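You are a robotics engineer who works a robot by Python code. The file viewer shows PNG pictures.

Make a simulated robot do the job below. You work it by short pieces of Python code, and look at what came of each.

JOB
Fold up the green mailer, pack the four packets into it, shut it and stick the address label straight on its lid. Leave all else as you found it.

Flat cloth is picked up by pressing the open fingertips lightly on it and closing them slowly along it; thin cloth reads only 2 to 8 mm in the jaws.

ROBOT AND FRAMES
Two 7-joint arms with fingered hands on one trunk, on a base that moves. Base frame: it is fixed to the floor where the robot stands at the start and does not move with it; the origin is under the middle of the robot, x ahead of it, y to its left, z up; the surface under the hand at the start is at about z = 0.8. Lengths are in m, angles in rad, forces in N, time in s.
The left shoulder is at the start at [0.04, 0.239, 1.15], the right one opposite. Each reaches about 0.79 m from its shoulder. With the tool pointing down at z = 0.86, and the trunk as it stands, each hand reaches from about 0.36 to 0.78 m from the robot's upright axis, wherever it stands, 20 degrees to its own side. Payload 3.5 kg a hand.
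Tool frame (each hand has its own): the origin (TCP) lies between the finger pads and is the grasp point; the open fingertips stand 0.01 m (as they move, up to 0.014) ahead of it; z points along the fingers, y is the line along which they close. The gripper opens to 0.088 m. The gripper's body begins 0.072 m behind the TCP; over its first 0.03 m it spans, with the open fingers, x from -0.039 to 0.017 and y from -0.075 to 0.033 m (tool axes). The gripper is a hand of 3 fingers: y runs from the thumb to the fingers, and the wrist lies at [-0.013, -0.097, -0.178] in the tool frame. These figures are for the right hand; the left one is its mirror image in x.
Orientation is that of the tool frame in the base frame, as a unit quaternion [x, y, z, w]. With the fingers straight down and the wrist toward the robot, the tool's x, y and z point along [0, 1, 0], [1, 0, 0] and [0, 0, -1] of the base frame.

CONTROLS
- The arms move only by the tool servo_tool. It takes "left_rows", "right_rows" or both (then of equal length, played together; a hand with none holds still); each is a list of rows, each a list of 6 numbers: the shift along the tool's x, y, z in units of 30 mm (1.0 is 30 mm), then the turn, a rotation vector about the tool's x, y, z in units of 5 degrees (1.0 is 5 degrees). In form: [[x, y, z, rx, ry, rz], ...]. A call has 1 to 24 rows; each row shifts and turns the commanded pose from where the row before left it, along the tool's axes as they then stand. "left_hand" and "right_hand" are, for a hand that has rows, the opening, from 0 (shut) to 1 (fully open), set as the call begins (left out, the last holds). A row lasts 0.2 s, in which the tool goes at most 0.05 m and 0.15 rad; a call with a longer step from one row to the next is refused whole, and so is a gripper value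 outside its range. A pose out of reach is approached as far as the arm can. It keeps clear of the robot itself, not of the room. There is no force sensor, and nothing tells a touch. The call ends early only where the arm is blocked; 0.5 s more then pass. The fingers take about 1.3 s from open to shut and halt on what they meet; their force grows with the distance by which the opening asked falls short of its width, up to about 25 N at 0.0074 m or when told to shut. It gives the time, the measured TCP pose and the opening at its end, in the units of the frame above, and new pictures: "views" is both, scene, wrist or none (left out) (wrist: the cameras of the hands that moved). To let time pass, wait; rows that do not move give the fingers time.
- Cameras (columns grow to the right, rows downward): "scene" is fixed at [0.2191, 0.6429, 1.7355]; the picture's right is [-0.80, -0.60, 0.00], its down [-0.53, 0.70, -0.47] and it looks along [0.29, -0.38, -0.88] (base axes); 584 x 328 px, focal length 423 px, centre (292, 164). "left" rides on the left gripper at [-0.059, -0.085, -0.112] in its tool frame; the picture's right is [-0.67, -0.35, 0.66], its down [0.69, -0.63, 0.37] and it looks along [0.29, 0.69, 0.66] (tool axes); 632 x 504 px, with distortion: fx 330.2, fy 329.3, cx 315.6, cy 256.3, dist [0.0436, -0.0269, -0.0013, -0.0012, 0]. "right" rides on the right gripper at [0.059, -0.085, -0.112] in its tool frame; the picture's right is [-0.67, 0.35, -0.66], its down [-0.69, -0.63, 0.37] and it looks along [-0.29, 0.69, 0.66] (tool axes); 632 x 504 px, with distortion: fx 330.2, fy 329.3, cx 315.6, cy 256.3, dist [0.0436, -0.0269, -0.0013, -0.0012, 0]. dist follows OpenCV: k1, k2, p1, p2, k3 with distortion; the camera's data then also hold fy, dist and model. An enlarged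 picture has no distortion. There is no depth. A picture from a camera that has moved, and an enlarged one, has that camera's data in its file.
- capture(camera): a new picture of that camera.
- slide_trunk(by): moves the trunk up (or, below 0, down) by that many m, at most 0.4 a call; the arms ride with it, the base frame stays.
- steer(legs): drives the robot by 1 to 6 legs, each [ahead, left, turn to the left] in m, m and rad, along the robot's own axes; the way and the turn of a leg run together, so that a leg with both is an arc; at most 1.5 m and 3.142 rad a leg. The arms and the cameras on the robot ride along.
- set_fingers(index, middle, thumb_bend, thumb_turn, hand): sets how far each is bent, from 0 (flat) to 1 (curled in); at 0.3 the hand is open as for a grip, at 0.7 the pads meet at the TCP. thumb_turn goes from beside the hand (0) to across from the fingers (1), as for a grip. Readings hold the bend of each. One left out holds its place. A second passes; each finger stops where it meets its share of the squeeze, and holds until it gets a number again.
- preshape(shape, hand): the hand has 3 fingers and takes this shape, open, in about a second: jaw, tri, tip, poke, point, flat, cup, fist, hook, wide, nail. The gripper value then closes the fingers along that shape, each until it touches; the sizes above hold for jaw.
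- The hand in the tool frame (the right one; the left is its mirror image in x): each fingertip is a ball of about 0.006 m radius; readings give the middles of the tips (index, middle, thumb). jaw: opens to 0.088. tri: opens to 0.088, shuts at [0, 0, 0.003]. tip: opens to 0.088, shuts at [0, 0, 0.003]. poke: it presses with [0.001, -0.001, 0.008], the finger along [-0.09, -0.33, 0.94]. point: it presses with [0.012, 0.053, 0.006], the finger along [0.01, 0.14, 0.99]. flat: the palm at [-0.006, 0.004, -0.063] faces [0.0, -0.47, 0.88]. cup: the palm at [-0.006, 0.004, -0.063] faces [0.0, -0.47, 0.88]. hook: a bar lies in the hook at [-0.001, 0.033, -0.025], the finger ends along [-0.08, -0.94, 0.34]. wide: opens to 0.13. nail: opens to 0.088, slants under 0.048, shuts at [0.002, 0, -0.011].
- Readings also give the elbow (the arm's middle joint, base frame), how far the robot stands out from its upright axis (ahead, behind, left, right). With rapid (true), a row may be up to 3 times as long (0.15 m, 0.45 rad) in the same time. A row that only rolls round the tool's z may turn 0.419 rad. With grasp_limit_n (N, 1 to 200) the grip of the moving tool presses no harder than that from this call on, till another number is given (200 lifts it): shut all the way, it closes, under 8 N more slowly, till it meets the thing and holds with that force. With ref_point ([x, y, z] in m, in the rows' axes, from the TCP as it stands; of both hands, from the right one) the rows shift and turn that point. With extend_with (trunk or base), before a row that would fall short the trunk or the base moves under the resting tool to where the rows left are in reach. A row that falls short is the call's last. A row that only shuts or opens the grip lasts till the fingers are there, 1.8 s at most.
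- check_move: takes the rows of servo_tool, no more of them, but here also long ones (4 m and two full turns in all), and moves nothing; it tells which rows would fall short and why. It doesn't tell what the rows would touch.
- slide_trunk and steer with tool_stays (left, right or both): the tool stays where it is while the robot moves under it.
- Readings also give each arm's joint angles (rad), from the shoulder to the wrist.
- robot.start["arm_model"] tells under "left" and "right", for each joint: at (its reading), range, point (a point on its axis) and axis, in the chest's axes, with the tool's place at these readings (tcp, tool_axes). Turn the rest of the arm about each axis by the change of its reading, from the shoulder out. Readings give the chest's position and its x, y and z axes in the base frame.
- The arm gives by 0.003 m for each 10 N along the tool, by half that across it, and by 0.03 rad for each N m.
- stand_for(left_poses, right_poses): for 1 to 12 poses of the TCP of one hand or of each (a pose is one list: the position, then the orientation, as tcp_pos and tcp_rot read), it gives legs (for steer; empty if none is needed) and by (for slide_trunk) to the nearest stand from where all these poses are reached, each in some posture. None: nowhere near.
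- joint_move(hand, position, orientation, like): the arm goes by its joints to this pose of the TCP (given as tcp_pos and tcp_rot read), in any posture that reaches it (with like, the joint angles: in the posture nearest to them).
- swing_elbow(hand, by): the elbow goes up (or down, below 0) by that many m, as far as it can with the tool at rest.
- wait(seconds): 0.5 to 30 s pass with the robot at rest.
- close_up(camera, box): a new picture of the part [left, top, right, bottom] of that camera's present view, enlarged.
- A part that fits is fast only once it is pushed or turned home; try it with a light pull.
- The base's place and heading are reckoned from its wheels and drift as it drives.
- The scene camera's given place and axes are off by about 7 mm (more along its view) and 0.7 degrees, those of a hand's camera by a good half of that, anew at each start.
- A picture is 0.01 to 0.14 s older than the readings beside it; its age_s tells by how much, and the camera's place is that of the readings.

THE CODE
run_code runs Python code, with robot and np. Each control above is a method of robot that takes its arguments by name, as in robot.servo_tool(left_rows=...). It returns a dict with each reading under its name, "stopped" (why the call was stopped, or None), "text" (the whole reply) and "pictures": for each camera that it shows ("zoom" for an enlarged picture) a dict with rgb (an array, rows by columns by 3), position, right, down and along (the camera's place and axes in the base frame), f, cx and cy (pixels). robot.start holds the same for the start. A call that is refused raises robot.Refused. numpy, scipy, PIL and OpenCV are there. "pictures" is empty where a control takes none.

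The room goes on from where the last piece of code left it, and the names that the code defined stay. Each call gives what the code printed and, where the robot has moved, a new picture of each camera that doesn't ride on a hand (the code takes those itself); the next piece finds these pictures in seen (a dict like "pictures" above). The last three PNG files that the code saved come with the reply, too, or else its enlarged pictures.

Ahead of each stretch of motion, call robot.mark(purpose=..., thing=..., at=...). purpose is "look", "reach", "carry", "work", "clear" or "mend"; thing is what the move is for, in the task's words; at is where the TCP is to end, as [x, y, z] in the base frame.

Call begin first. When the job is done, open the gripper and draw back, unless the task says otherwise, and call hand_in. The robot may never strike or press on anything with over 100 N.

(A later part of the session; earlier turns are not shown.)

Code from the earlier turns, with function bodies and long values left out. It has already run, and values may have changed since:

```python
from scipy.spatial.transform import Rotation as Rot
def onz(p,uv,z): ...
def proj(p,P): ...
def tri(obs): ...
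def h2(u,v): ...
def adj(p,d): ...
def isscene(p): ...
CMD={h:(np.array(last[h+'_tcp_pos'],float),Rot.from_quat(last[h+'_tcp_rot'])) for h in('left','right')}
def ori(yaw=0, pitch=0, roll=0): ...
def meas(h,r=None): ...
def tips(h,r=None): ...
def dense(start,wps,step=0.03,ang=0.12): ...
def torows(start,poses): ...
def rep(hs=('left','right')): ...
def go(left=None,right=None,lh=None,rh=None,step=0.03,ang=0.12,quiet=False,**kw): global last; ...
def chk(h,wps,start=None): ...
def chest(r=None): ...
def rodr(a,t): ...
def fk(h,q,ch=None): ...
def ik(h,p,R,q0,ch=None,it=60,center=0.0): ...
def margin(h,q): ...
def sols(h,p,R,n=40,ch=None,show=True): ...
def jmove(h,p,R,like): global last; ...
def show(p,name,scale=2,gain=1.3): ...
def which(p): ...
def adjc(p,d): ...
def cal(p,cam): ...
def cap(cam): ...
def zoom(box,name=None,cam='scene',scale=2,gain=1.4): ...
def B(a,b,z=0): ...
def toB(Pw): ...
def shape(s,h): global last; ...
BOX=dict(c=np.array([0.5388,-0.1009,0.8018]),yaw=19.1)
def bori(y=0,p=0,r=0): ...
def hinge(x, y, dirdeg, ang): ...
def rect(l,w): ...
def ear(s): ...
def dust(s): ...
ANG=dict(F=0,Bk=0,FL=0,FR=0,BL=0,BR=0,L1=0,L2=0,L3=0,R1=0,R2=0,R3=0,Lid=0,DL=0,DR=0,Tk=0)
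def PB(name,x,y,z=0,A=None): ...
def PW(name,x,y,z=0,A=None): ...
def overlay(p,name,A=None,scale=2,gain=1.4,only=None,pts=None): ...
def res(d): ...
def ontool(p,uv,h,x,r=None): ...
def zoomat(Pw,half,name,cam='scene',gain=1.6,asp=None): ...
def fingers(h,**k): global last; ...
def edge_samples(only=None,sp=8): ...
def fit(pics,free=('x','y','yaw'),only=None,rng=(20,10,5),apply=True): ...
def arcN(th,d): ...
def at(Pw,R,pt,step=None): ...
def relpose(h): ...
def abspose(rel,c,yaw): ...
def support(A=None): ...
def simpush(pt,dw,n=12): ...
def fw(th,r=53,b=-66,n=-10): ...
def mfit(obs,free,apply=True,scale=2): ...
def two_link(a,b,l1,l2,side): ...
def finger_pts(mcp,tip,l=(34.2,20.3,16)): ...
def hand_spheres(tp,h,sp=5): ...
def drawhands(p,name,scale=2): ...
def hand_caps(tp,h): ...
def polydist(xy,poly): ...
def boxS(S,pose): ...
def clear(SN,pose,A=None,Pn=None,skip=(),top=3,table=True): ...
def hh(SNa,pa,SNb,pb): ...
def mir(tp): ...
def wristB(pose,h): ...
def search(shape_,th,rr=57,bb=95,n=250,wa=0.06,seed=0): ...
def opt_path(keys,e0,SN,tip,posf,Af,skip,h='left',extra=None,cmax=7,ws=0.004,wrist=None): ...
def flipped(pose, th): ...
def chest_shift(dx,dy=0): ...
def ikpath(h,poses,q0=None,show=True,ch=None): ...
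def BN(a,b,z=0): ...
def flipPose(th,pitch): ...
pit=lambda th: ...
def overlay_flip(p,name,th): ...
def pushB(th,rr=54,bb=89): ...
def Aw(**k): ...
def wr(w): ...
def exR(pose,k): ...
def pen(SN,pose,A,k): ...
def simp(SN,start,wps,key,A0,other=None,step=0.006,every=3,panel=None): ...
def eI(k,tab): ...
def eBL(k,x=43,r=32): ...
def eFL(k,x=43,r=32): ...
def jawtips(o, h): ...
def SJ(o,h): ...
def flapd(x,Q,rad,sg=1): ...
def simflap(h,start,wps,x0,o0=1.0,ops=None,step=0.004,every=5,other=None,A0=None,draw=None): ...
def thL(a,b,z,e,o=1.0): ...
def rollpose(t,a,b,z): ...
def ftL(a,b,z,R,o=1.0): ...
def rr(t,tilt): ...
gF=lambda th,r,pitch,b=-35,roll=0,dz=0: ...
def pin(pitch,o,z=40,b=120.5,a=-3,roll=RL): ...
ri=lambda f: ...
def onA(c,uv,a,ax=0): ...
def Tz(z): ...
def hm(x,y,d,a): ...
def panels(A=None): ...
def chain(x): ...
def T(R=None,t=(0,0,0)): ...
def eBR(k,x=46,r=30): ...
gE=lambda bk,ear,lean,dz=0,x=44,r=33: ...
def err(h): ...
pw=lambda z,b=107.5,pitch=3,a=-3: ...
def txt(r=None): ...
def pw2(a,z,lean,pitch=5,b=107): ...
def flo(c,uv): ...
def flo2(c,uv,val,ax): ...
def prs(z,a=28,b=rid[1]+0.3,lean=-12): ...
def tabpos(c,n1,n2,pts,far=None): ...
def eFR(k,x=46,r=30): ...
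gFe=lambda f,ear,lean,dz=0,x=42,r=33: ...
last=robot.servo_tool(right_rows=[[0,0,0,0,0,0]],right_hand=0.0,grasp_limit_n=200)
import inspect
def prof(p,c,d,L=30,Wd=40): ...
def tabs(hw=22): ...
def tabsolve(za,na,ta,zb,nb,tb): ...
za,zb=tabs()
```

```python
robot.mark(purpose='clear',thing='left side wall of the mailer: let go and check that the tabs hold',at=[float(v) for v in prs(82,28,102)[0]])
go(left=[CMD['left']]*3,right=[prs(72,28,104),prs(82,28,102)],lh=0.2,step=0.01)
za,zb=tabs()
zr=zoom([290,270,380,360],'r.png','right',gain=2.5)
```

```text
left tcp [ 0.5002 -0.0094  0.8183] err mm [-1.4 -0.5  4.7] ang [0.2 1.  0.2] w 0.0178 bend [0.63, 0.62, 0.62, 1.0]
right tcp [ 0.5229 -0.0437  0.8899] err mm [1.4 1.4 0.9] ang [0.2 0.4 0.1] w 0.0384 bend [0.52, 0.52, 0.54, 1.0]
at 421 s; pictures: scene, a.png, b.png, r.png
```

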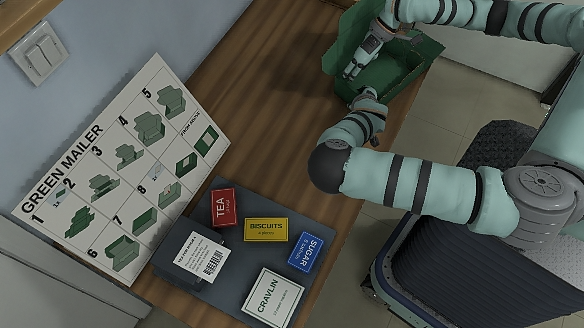

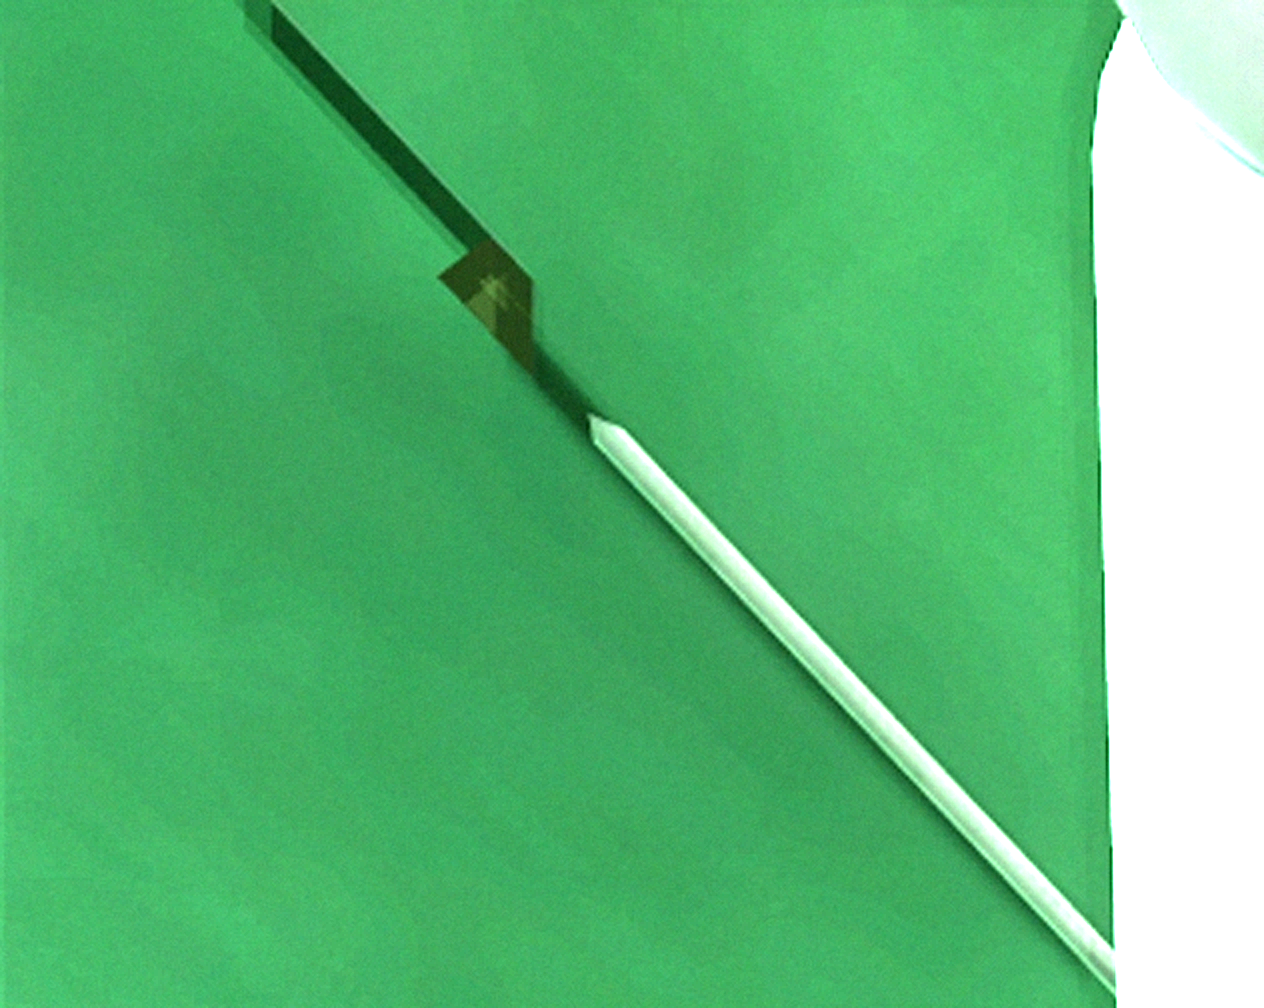

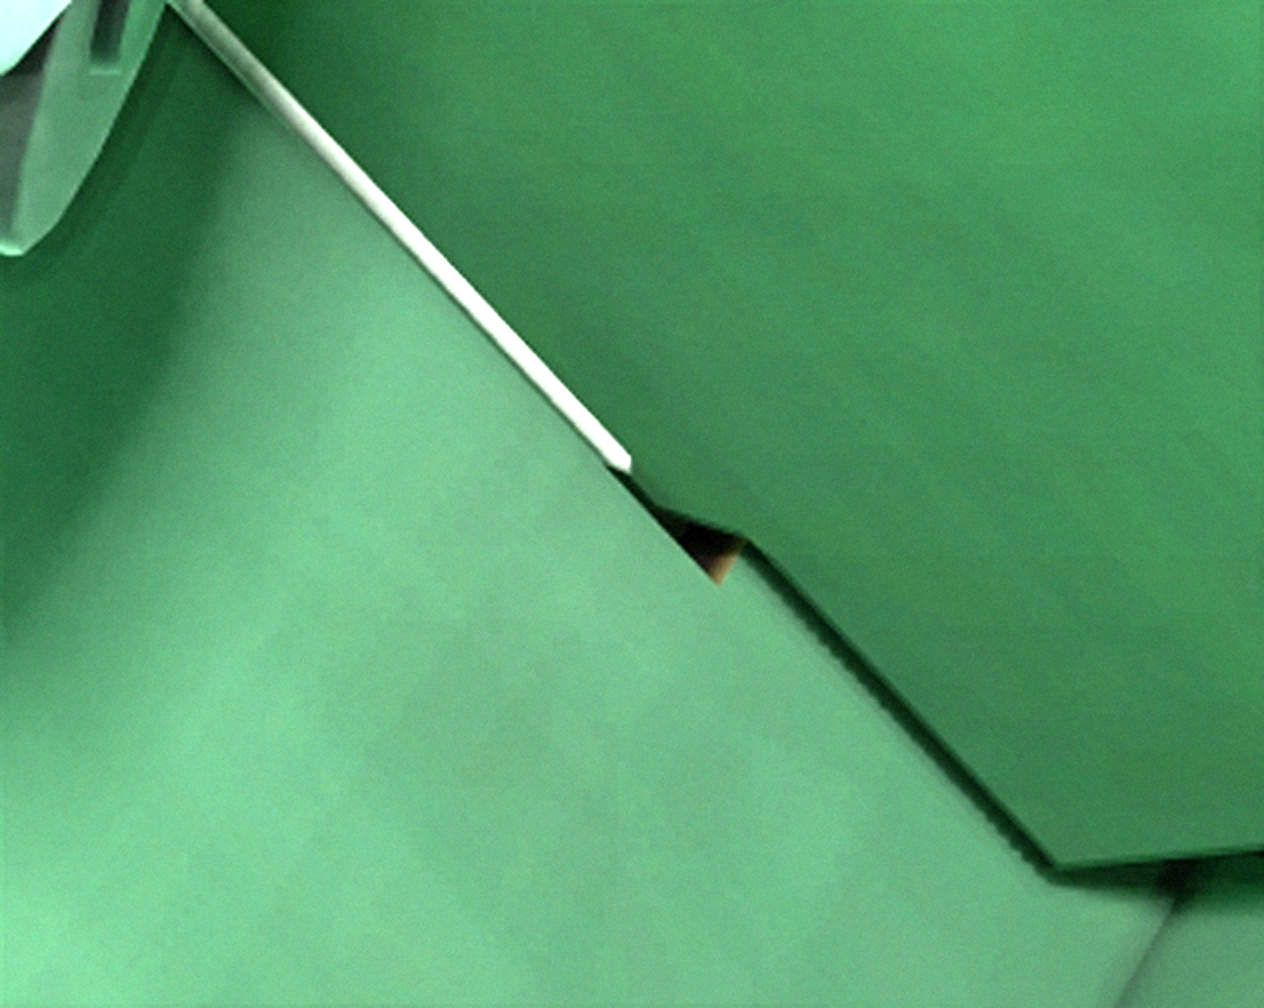

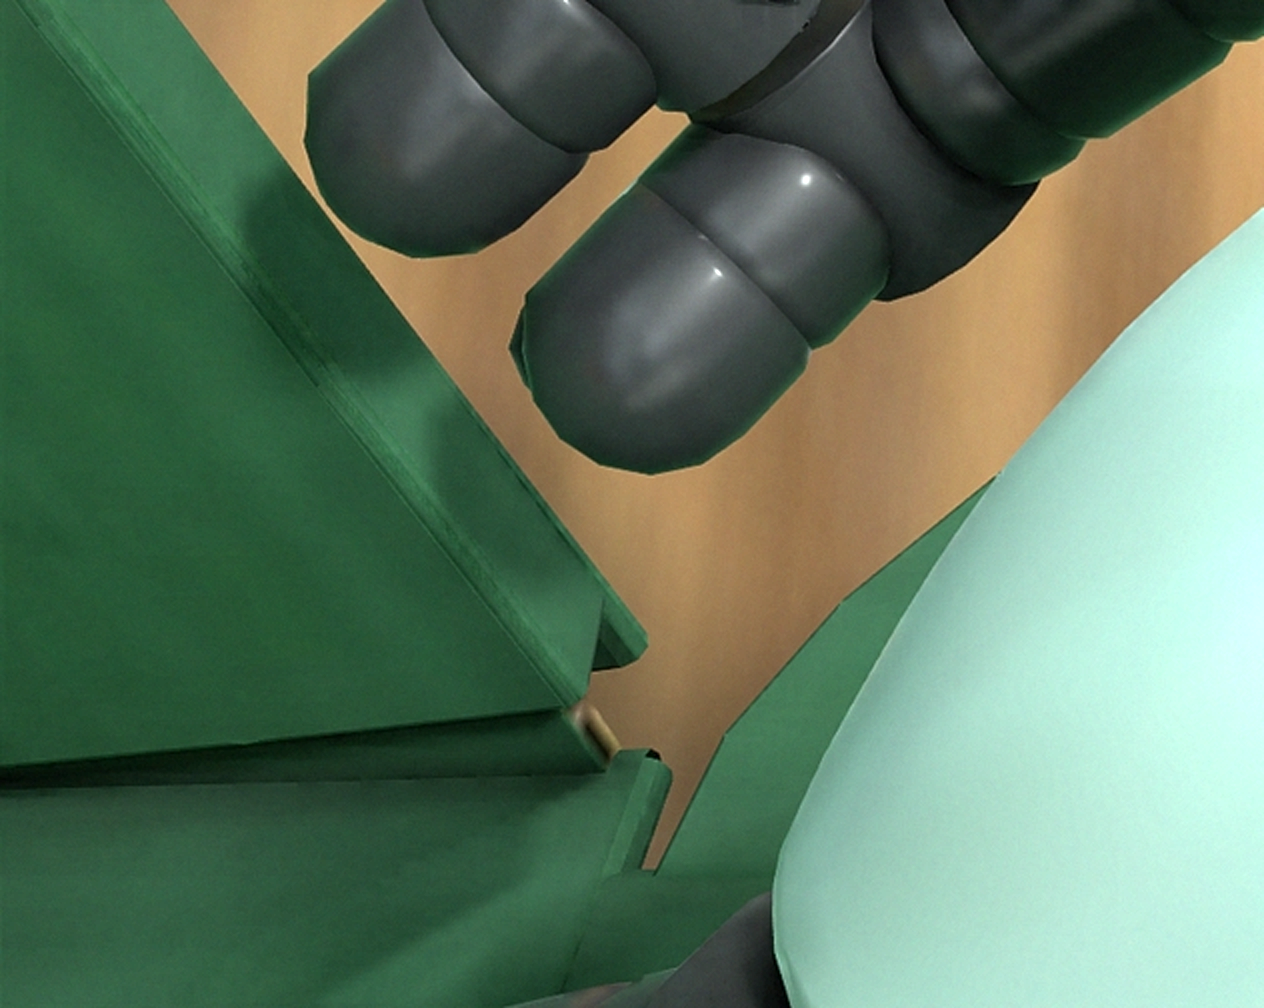

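```python
tabsolve(za,(439,277),(532,281),zb,(717,586),(746,538))
tabsolve(za,(439,277),(589,414),zb,(717,586),(631,470))
zl2=zoom([150,340,270,440],'b.png','left',gain=2.0)
pr=cap('right'); pl=cap('left'); ps=zoom([280,10,450,140],'s.png')
overlay(pr,'r.png',gain=1.8)
```

```text
slot corners [-47.73 103.5    0.  ] [ 46.56 102.96  -0.  ] d,z,e [0.41 1.65 0.98] res 0.005
slot corners [-47.73 103.5    0.  ] [ 46.56 102.96  -0.  ] d,z,e [ 0.41 -0.04  3.61] res 0.047
at 421 s; pictures: b.png, s.png, r.png
```

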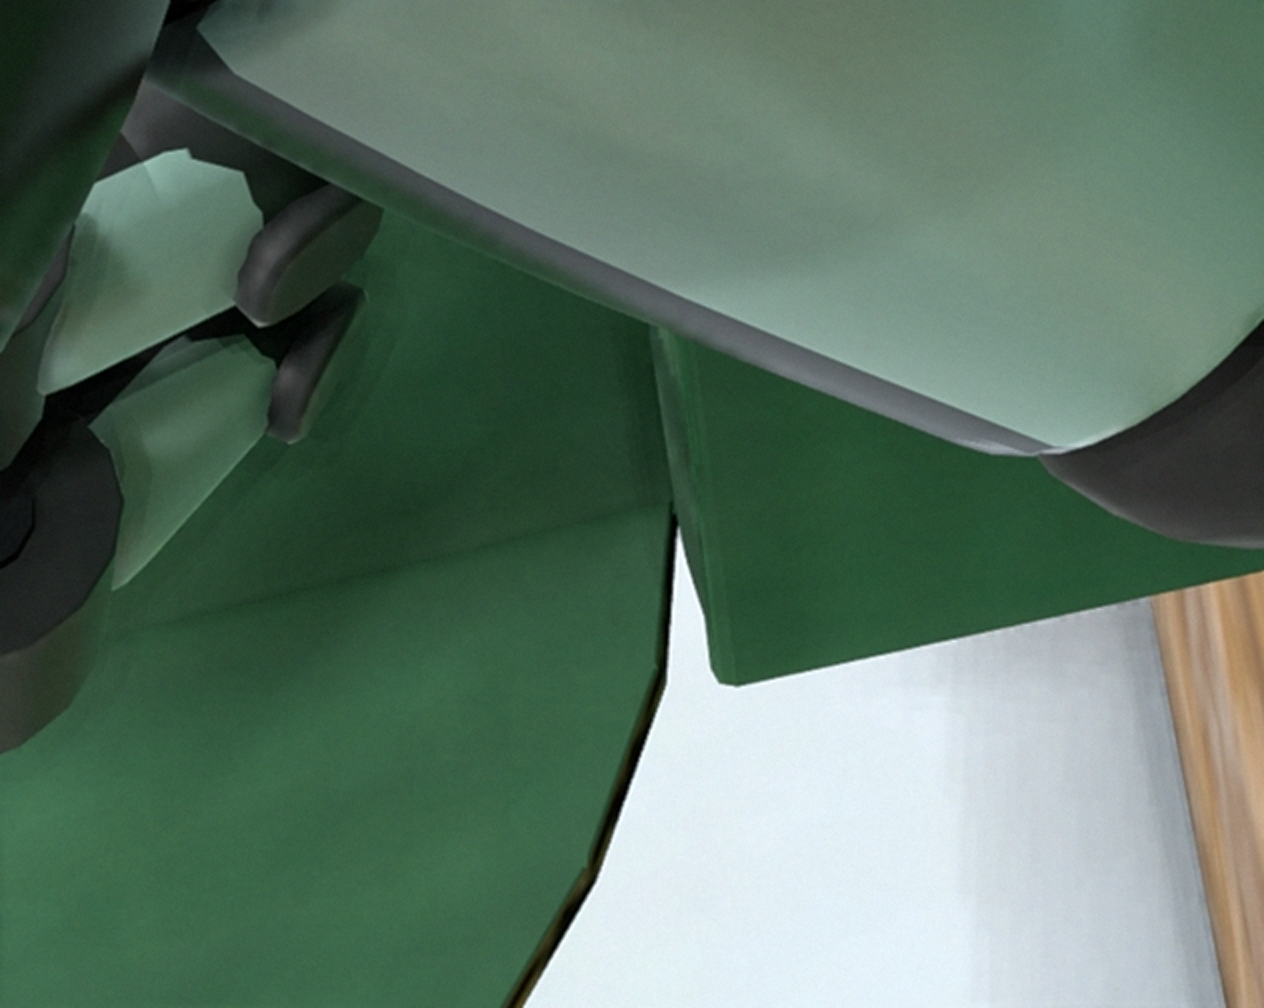

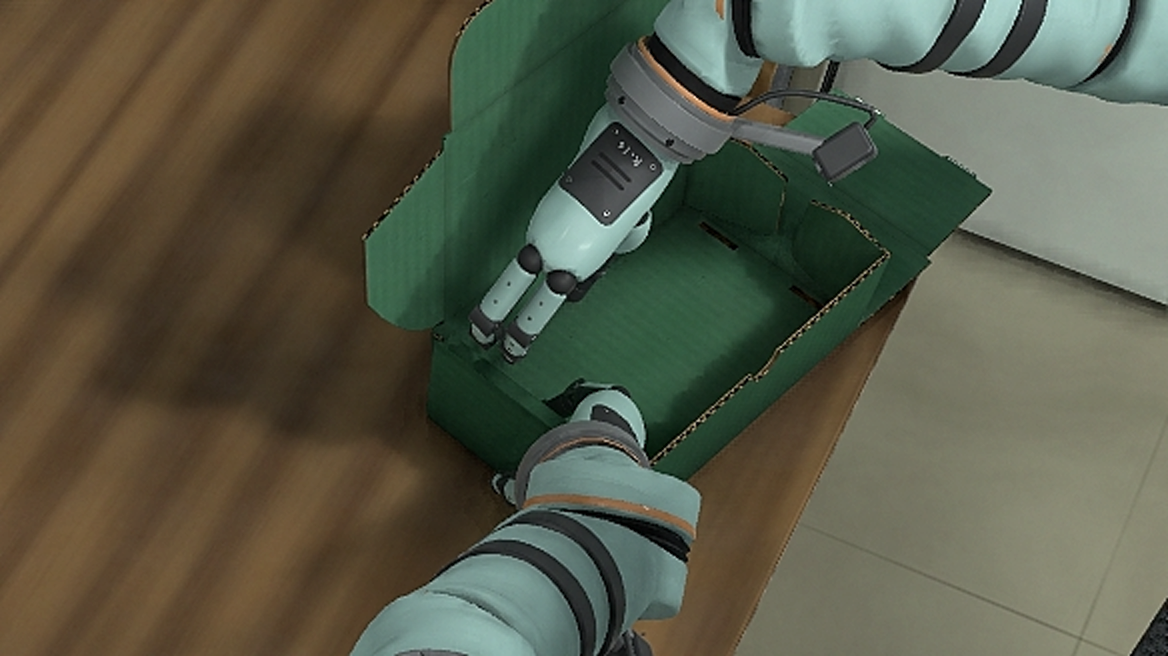

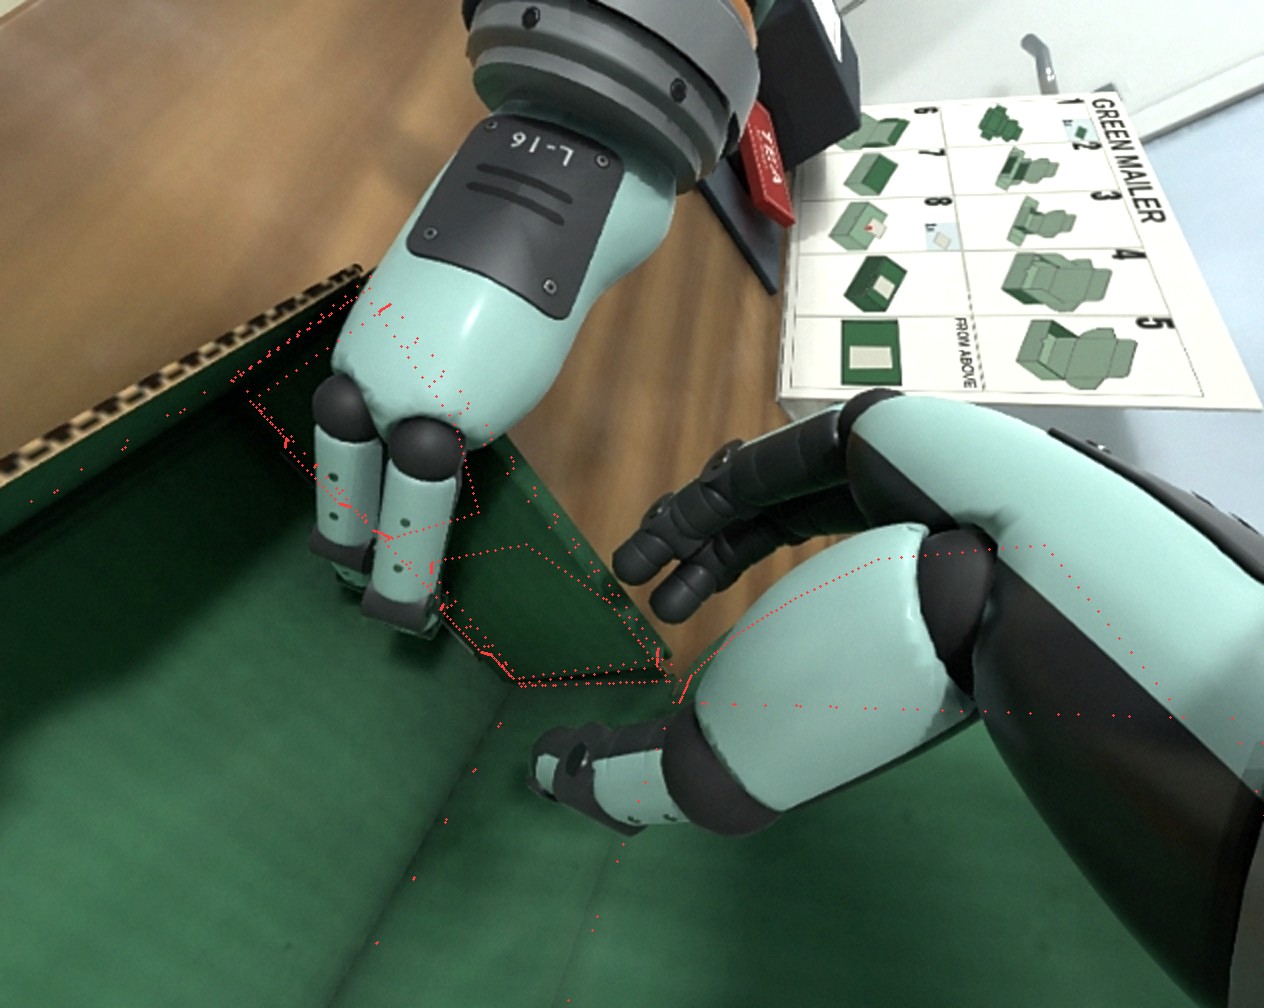

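```python
z3=zoom([160,0,300,110],'a.png','left',gain=1.6)
z4=zoom([190,170,420,270],'b.png','left',gain=2.0)
z5=zoom([350,20,440,90],'s.png')
```

```text
at 421 s; pictures: a.png, b.png, s.png
```

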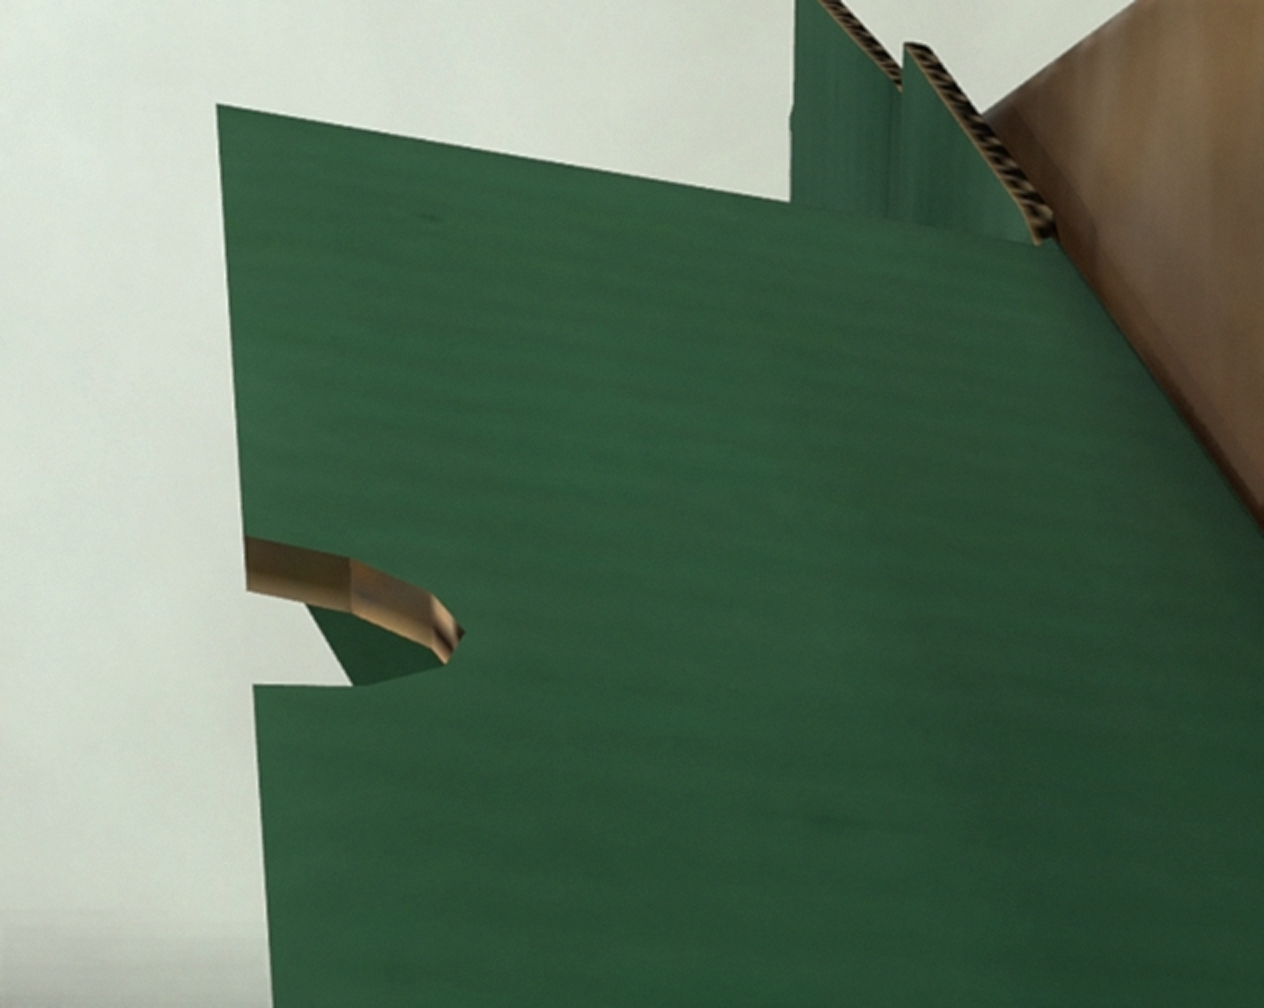

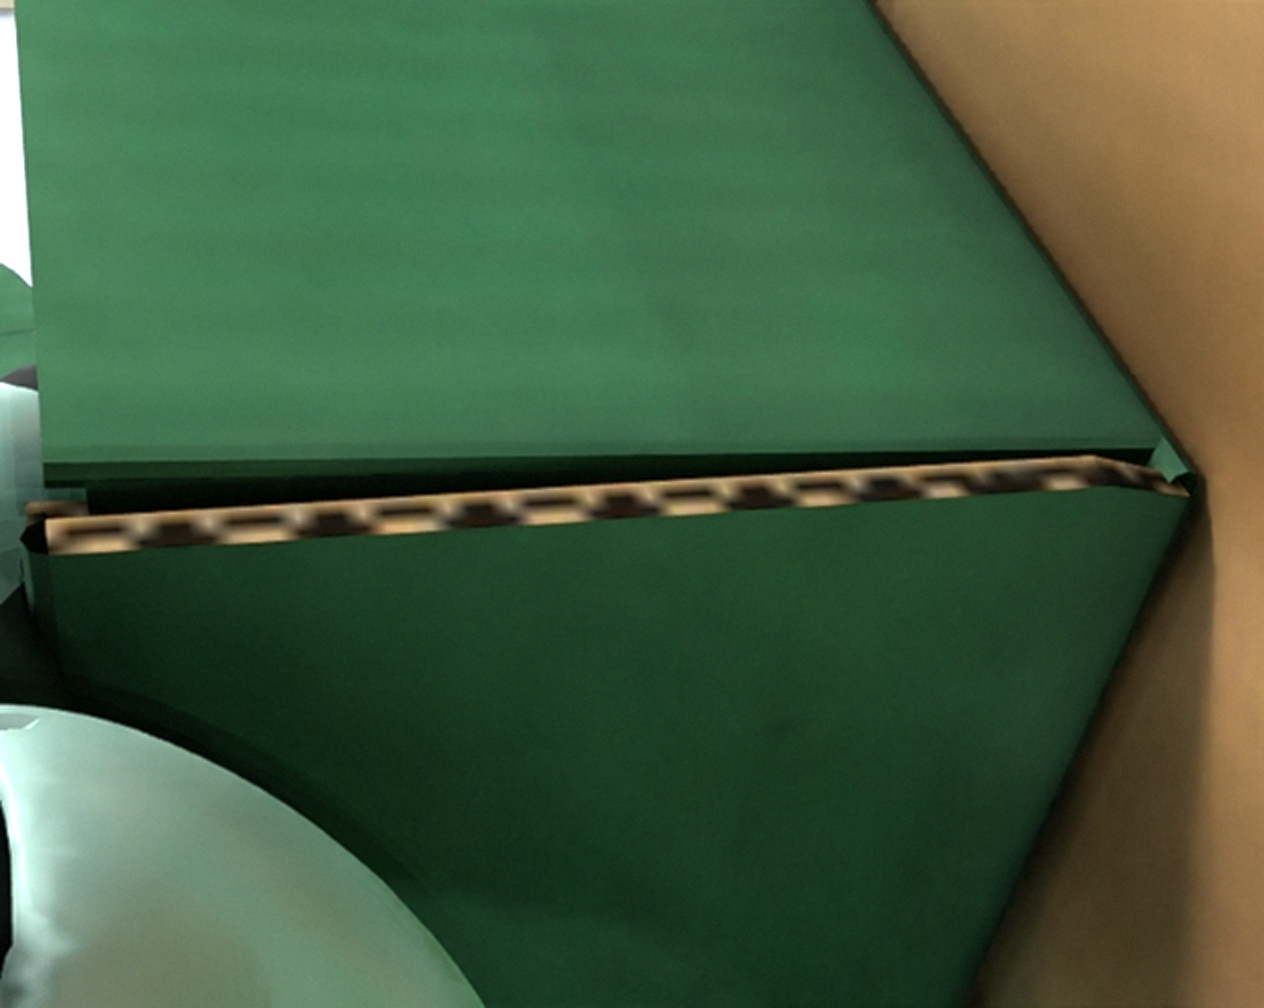

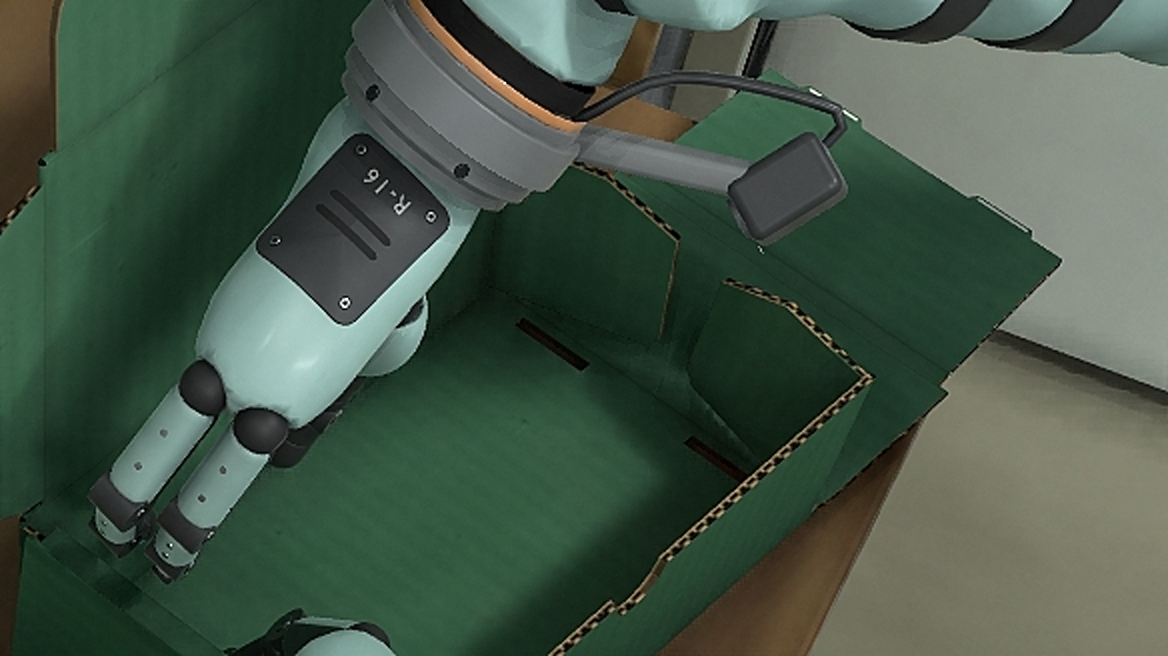

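```python
def edge_lean(c,u1,u2,fix_axis,fix_val):
    P1,P2=flo2(c,u1,fix_val,fix_axis),flo2(c,u2,fix_val,fix_axis); return P1.round(1),P2.round(1)
print('F right edge',edge_lean(z3,(217,104),(1040,243),1,-107.5))
print('F left edge',edge_lean(z4,(44,462),(1155,449),1,108.5))
print('L1 front edge',edge_lean(z4,(46,554),(1090,487),0,-65))
print('L1 back edge',edge_lean(zl2,(738,686),(1263,572),0,65))
obs=[(z5,'R3',(63.2,-58.5),(1061,261)),(z5,'R1',(66.2,-65),(947,391)),(z5,'R3',(63.2,58.5),(766,68)),(z5,'base',(47.1,-102.3),(515,327)),(z5,'base',(20.5,-102.3),(582,372)),(z5,'base',(-20.5,-102.3),(684,446)),
 (z5,'F',(63.7,108.3,-1.3),(872,377)),(z3,'F',(63.7,108.3,-2.7),(217,104)),(z4,'F',(63.7,-108.3,-2.7),(44,455)),(z4,'F',(0,-108.3,-2.7),(1155,440)),
 (z5,'BR',(59.7,45.4,-1.3),(679,238)),(z5,'BR',(34.6,59.3,-1.3),(610,176)),(z5,'FR',(59.7,-45.4,-1.3),(724,282)),(z5,'FR',(34.6,-59.3,-1.3),(792,306)),
 (za,'base',(-47.1,102.3),(439,277)),(zb,'base',(47.1,102.3),(717,586)),(zr,'Bk',(65.5,106),(655,755)),(zl2,'L1',(66.2,-65,-1.35),(738,686))]
mfit(obs,['x','y','yaw','F','Bk','BR','FR','L1'])
print(BOX)
```

```text
F right edge (array([ -67.7, -107.5,   66.3]), array([ -64.8, -107.5,    3. ]))
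F left edge (array([-67.1, 108.5,  64.5]), array([-64.2, 108.5,   0.3]))
L1 front edge (array([-65. , 113. ,  64.7]), array([-65. , 112.6,   6.9]))
L1 back edge (array([ 65. , 113.8,  65.2]), array([ 65. , 113.6,  36.4]))
{'x': -0.3, 'y': -0.1, 'yaw': 0.1, 'F': 90.3, 'Bk': 85.5, 'BR': 76.5, 'FR': 77.0, 'L1': 87.0} res mm 3.3
{'c': array([ 0.4853, -0.1168,  0.8018]), 'yaw': -8.410860641283119}
at 421 s; pictures: none, as the robot has not moved
```

```python
ANG.update(F=87.5,L1=89.6,L2=79,L3=101,Lid=-3)
pS=cap('scene')
print('floor line', onz(ps,h2(960,230),0.0), onz(ps,h2(1165,308),0.0))
wps=[prs(98,a=24,b=60),gE(85.5,76.5,-8,dz=60),gE(85.5,76.5,-8,dz=35),gE(85.5,76.5,-8)]
wps[1]=(wps[1][0]+B(0,25,0)-B(0,0,0),wps[1][1])
for pose in dense(CMD['right'],wps,0.02,0.1):
    print(toB(pose[0]).round(0),clear(SJ(0.45,'right'),pose,top=2))
print(clear(SJ(0.05,'right'),gE(91,88,-4,-3),Aw(Bk=91,BR=88),skip=[('','BR')],top=3))
chk('right',wps+[gE(91,88,-4,-3)])
```

```text
floor line [ 0.544  -1.1353  0.    ] [ 0.3191 -1.168   0.    ]
[24. 62. 93.] [(19.2, 'idx3', 'L3'), (19.2, 'idx3', 'L2')]
[22. 48. 98.] [(32.7, 'idx3', 'L3'), (33.2, 'idx3', 'L2')]
[ 21.  34. 103.] [(37.6, 'mid3', 'Lid'), (46.0, 'mid3', 'Bk')]
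[ 22.  16. 102.] [(36.8, 'mid3', 'Lid'), (44.8, 'mid3', 'Bk')]
[ 22.  -3. 101.] [(36.0, 'mid3', 'Lid'), (43.6, 'mid3', 'Bk')]
[ 23. -21. 100.] [(35.3, 'mid3', 'Lid'), (42.4, 'mid3', 'Bk')]
[ 24. -40.  99.] [(34.5, 'mid3', 'Lid'), (41.2, 'mid3', 'Bk')]
[ 24. -58.  98.] [(33.7, 'mid3', 'Lid'), (38.9, 'th2', 'BR')]
[ 25. -76.  97.] [(27.6, 'th2', 'BR'), (32.9, 'mid3', 'Lid')]
[ 26. -95.  96.] [(24.0, 'th2', 'BR'), (32.1, 'mid3', 'Lid')]
[  26. -107.   84.] [(16.8, 'th2', 'BR'), (30.5, 'mid3', 'Lid')]
[  26. -120.   71.] [(16.6, 'mid3', 'BR'), (29.0, 'mid3', 'Bk')]
[  26. -120.   54.] [(15.8, 'mid3', 'BR'), (27.6, 'mid3', 'Bk')]
[  26. -120.   36.] [(14.3, 'th1', 'BR'), (23.8, 'th2', 'R1')]
[(12.4, 'flange', 'DR'), (18.5, 'th2', 'R1'), (19.4, 'idx3', 'base')]
every row is in reach
right fingertips at the last pose, as now bent (base frame): [[0.49, -0.203, 0.828], [0.503, -0.206, 0.829], [0.487, -0.256, 0.828]]
at 421 s; pictures: scene
```

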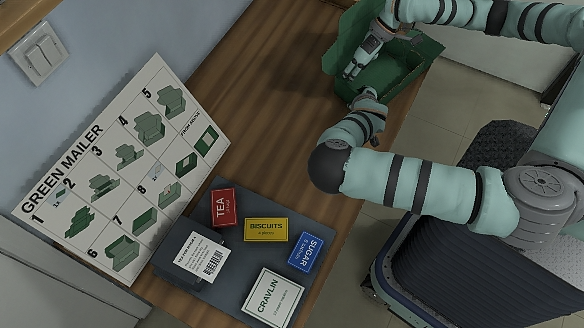

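```python
robot.mark(purpose='reach',thing='back right ear of the mailer',at=[float(v) for v in wps[-1][0]])
go(right=wps,step=0.03,quiet=True)
robot.mark(purpose='work',thing='back wall of the mailer: draw upright by its ear',at=[float(v) for v in gE(91,88,-4,-3)[0]])
go(right=[wps[-1]],rh=0.0,grasp_limit_n=200,quiet=True)
go(right=[gE(91,88,-3,-2.5)],step=0.005,ang=0.05)
go(left=[CMD['left']],lh=0.0,grasp_limit_n=8)
z5=zoom([340,20,440,100],'s.png'); overlay(z5,'s.png',Aw(Bk=91,BR=88))
pr=cap('right'); overlay(pr,'r.png',Aw(Bk=91,BR=88))
```

```text
right tcp [ 0.4908 -0.228   0.8351] err mm [1.  1.8 3.6] ang [ 0.2 -0.3 -0.1] w 0.0003 bend [0.71, 0.71, 0.69, 1.0]
left tcp [ 0.5004 -0.0097  0.8183] err mm [-1.2 -0.8  4.7] ang [0.3 1.  0.2] w 0.008 bend [0.69, 0.66, 0.66, 1.0]
at 428 s; pictures: scene, s.png, r.png
```

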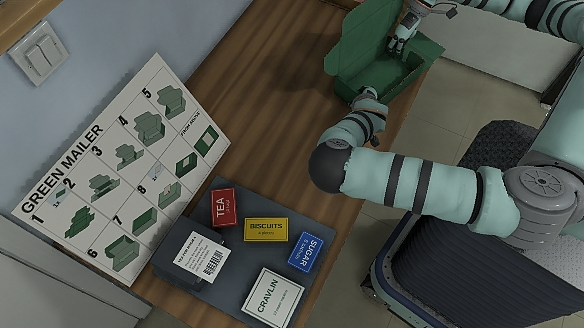

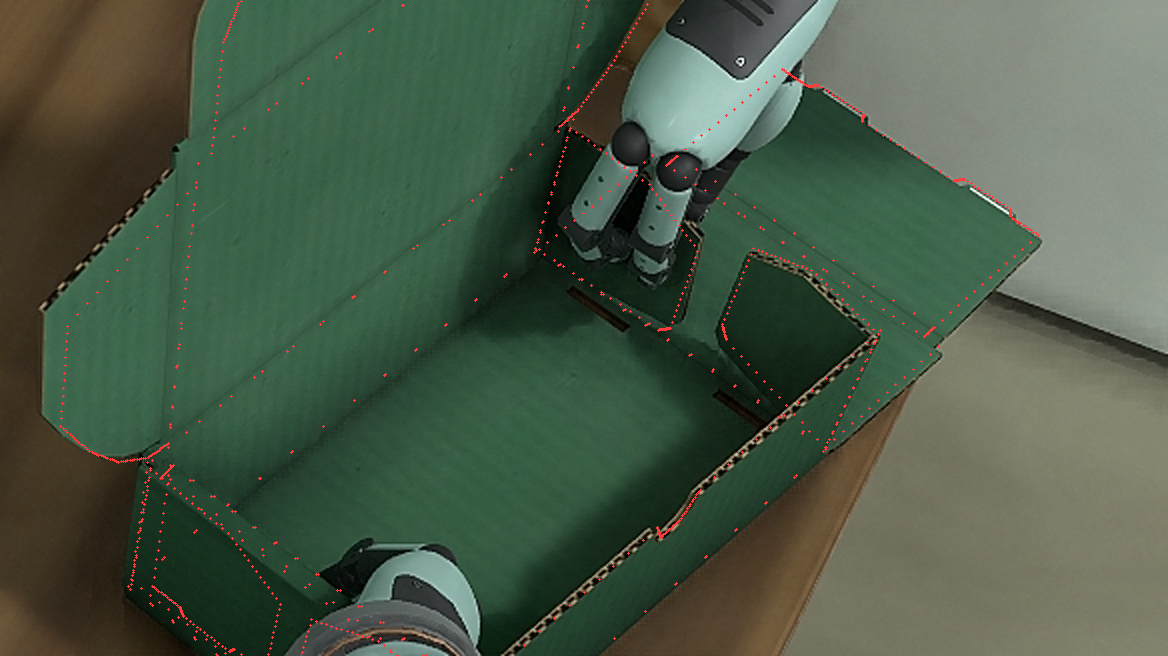

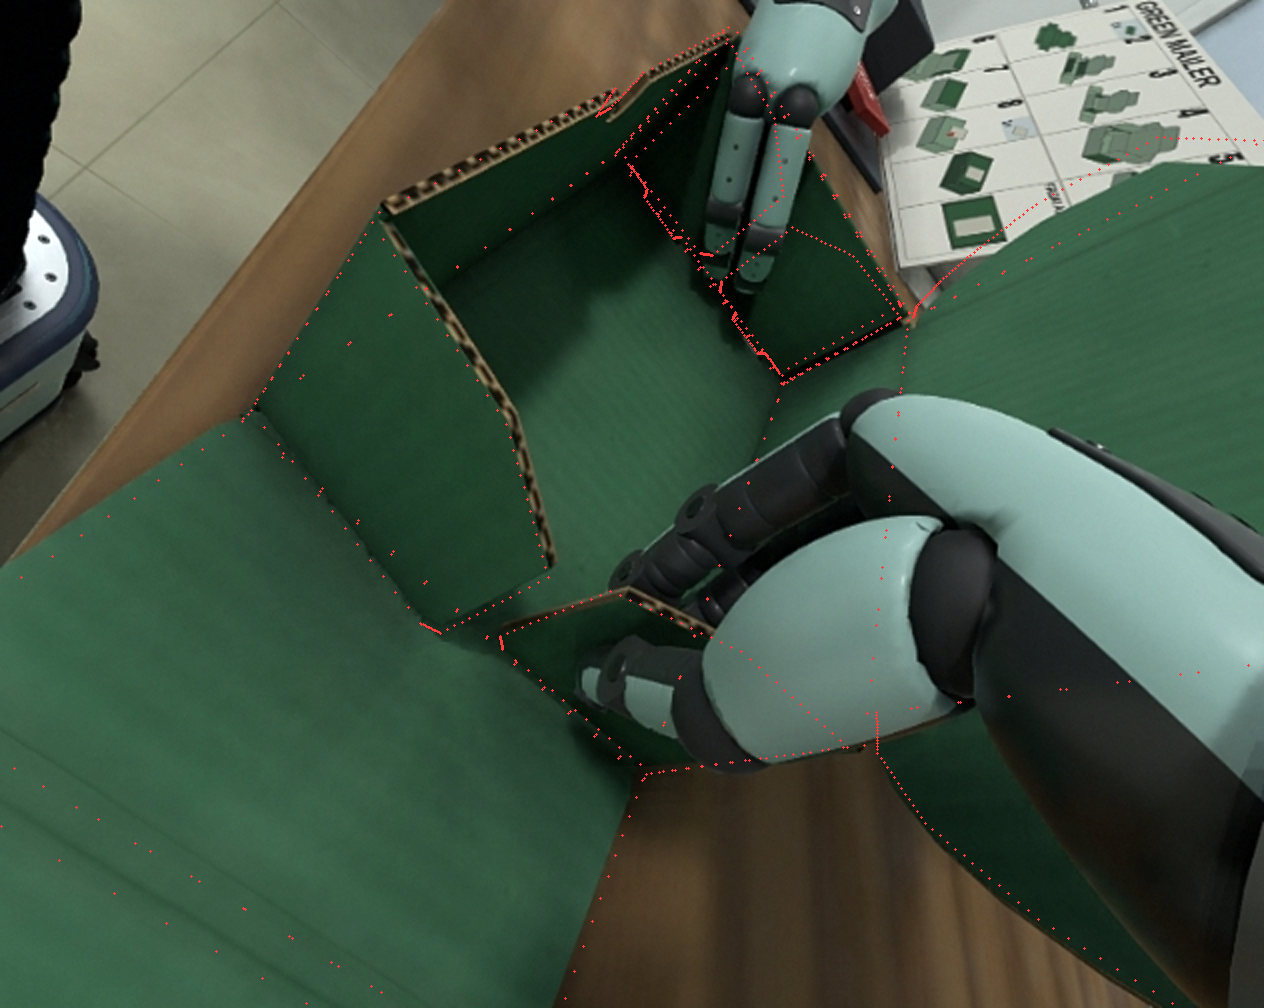

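```python
ANG.update(Bk=90.5,BR=80,Lid=-4)
def thR(a,b,z,e,o=1.0): return at(B(a,-b,z),bori(-e[0],e[1],-e[2]),jawtips(o,'right')[2])
def ftR(a,b,z,R,o=1.0):
    T_=jawtips(o,'right'); return at(B(a,-b,z),R,(T_[0]+T_[1])/2)
def pinR(pitch,o,z=40,b=120.5,a=-3,roll=18): return thR(a,b,z,(-90,pitch,roll),o)
pwR=lambda z,b=107.5,pitch=3,a=-3,roll=18:(B(a,-b,z),bori(90,pitch,-roll))
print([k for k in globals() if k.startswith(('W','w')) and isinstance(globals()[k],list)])
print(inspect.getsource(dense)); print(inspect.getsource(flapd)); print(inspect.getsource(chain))
```

```text
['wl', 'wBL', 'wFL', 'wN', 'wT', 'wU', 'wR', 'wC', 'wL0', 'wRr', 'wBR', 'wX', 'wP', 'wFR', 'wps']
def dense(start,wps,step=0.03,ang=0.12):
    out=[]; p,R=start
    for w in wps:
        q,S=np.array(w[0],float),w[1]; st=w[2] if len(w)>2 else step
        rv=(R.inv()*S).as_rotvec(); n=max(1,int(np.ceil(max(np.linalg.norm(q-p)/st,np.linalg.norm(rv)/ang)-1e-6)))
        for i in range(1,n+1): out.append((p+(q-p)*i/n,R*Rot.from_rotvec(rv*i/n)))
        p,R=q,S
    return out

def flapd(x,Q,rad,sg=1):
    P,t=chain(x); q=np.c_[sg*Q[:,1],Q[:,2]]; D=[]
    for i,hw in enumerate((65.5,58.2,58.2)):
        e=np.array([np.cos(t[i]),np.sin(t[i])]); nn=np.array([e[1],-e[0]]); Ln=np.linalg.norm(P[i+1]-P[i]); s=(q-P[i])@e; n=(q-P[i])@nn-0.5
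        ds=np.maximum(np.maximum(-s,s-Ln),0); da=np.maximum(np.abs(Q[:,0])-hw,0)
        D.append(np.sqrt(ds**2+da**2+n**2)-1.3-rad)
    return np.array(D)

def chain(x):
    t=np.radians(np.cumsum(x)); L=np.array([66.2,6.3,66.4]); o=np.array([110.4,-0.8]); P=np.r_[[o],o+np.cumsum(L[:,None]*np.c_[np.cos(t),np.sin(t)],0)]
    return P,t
at 428 s; pictures: none, as the robot has not moved
```

```python
from scipy.spatial.transform import Slerp
oR=lambda e: bori(-e[0],e[1],-e[2])
p0,R0r=CMD['right']
W0=[(p0+[0,0,0.042],R0r),ftR(34,160,85,oR((-65,0,-20))),ftR(42,235,62,oR((-35,0,-42))),ftR(42,272,15,oR((-15,0,-56))),ftR(42,262,-22,oR((-15,0,-58))),ftR(42,238,-25,oR((-15,0,-58)))]
for pose in dense(CMD['right'],W0,0.02,0.15):
    print(toB(pose[0]).round(0),clear(SJ(1.0 if toB(pose[0])[2]>70 or toB(pose[0])[1]<-150 else 0.45,'right'),pose,top=2))
W1=[ftR(42,234,2,oR((-15,0,-58))),ftR(45,220,20,oR((-6,0,-58))),thR(-48,190,20,(0,0,-58)),thR(-49,157,28,(0,0,-58)),thR(-49,139,38,(0,0,-58)),thR(-49,124,42,(0,0,-58))]
sl=Slerp([0,1],Rot.concatenate([oR((0,0,-58)),oR((-90,50,18))]))
W2=[ftR(*f,sl([s])[0],o) for f,s,o in (((40,123,72),.25,.94),((26,118,96),.5,.88),((12,106,110),.75,.82),((2,90,110),1,.76))]
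for w,o in zip(W2,(.94,.88,.82,.76)): print('thumb',toB(w[0]+w[1].apply(jawtips(o,'right')[2])).round(0))
pins=[(50,.76,43,124),(37,.68,42,120.5),(19,.52,44,122),(12,.45,36,121.5),(7,.34,31,121)]
W3=[pinR(*q) for q in pins]+[pwR(28,106,4)]
ops=[1]*6+[.94,.88,.82,.76]+[q[1] for q in pins]+[0.2]
oth=(SJ(0.1,'left'),meas('left'))
x=simflap('right',W0[-1],W1+W2+W3,[0,0,0],ops=ops,other=oth,draw='a.png')
```

```text
[  21. -111.   44.] [(11.0, 'th1', 'BR'), (14.2, 'flange', 'DR')]
[  21. -111.   58.] [(11.1, 'th2', 'BR'), (18.5, 'flange', 'DR')]
[  21. -111.   72.] [(23.4, 'palm', 'Lid'), (23.4, 'palm', 'DR')]
[  19. -130.   75.] [(18.8, 'palm', 'DR'), (24.1, 'mid1', 'Lid')]
[  17. -149.   78.] [(14.1, 'mid3', 'BR'), (14.4, 'palm', 'DR')]
[  16. -167.   81.] [(12.0, 'palm', 'DR'), (12.8, 'mid3', 'BR')]
[  14. -186.   85.] [(13.2, 'mid1', 'DR'), (26.7, 'mid3', 'BR')]
[  12. -205.   88.] [(20.3, 'mid1', 'DR'), (44.0, 'idx3', 'BR')]
[  10. -217.   83.] [(30.4, 'idx1', 'DR'), (53.9, 'idx3', 'BR')]
[   8. -229.   79.] [(42.5, 'idx2', 'DR'), (65.8, 'idx3', 'BR')]
[   5. -240.   74.] [(56.2, 'idx2', 'DR'), (61.6, 'mid3', 'R3')]
[   3. -252.   70.] [(56.1, 'mid3', 'R3'), (59.4, 'mid3', 'table')]
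[   1. -264.   65.] [(50.3, 'mid3', 'R3'), (57.1, 'mid3', 'table')]
[  -1. -271.   49.] [(34.8, 'mid3', 'R3'), (48.7, 'mid3', 'table')]
[  -4. -279.   34.] [(22.3, 'mid3', 'R3'), (46.4, 'mid3', 'table')]
[  -6. -286.   18.] [(21.3, 'mid3', 'R3'), (48.8, 'idx3', 'table')]
[  -6. -281.   -1.] [(8.9, 'idx3', 'R3'), (38.6, 'idx3', 'table')]
[  -6. -276.  -19.] [(9.7, 'idx3', 'R3'), (33.5, 'idx3', 'table')]
[  -6. -264.  -21.] [(4.7, 'idx3', 'R3'), (21.9, 'idx3', 'table')]
[  -6. -252.  -22.] [(-0.9, 'idx2', 'R3'), (10.2, 'idx3', 'table')]
thumb [ -48. -141.   42.]
thumb [ -38. -152.   44.]
thumb [ -21. -152.   47.]
thumb [   0. -141.   50.]
0 o 1.00 [9. 4. 3.] phi 6 min -0.0 [('idx2', 3)] [(11.1, 'idx3', 'table'), (99.0, 'idx1', 'R1')] (301.4, 'idx3', 'idx1')
1 o 1.00 [15.  7.  6.] phi 13 min -0.0 [('idx2', 3)] [(11.4, 'mid3', 'table'), (94.4, 'idx3', 'BR')] (287.1, 'idx3', 'idx1')
2 o 1.00 [22.  8.  8.] phi 16 min -0.0 [('idx3', 3)] [(8.5, 'mid3', 'table'), (65.4, 'th2', 'FR')] (254.9, 'th2', 'idx1')
3 o 1.00 [46.  6.  5.] phi 11 min -0.0 [('idx3', 1)] [(16.5, 'mid3', 'table'), (33.2, 'idx3', 'BR')] (221.9, 'th2', 'idx1')
4 o 1.00 [69.  4.  4.] phi 8 min -0.1 [('idx3', 1)] [(15.5, 'idx3', 'BR'), (15.7, 'th2', 'FR')] (203.9, 'th2', 'idx1')
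5 o 1.00 [87.  4.  4.] phi 8 min -0.1 [('idx3', 1)] [(0.7, 'idx3', 'BR'), (1.1, 'th2', 'FR')] (189.2, 'th2', 'idx1')
6 o 0.94 [87.  9.  5.] phi 14 min -0.0 [('idx3', 3)] [(7.0, 'mid3', 'BR'), (17.5, 'th2', 'FR')] (193.6, 'idx3', 'mid1')
7 o 0.88 [78. 23. 19.] phi 43 min -0.0 [('idx3', 3)] [(26.0, 'th2', 'FR'), (27.2, 'mid3', 'BR')] (190.8, 'idx3', 'mid1')
8 o 0.82 [73. 29. 27.] phi 55 min -0.0 [('idx3', 3)] [(21.7, 'th2', 'FR'), (34.1, 'th2', 'BR')] (181.5, 'idx3', 'mid1')
9 o 0.76 [73. 36. 34.] phi 69 min -0.0 [('idx3', 3)] [(12.4, 'th2', 'FR'), (14.0, 'th2', 'BR')] (165.6, 'idx3', 'mid1')
10 o 0.76 [84. 36. 32.] phi 68 min -0.0 [('idx3', 3), ('th2', 1)] [(-1.3, 'th2', 'FR'), (2.8, 'th2', 'BR')] (147.2, 'idx3', 'mid1')
11 o 0.68 [89. 44. 40.] phi 84 min -0.0 [('idx3', 3), ('th2', 1)] [(-2.9, 'th2', 'FR'), (2.2, 'th2', 'BR')] (133.4, 'idx3', 'idx1')
12 o 0.52 [87. 60. 54.] phi 114 min -0.1 [('idx3', 3), ('th2', 1)] [(-2.1, 'th2', 'FR'), (2.5, 'th2', 'BR')] (131.8, 'idx2', 'idx1')
13 o 0.45 [87. 69. 65.] phi 134 min -0.1 [('idx3', 3), ('th2', 1)] [(-4.3, 'th2', 'FR'), (2.4, 'th2', 'BR')] (129.4, 'idx2', 'idx1')
14 o 0.34 [87. 77. 74.] phi 151 min -0.2 [('idx3', 3), ('th2', 1)] [(-6.5, 'th1', 'FR'), (2.4, 'th2', 'BR')] (133.3, 'idx1', 'idx1')
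15 o 0.20 [85. 87. 83.] phi 171 min -0.2 [('idx3', 3), ('th2', 1)] [(-5.3, 'th1', 'FR'), (1.0, 'th2', 'BR')] (138.5, 'idx1', 'idx1')
at 428 s; pictures: a.png
```

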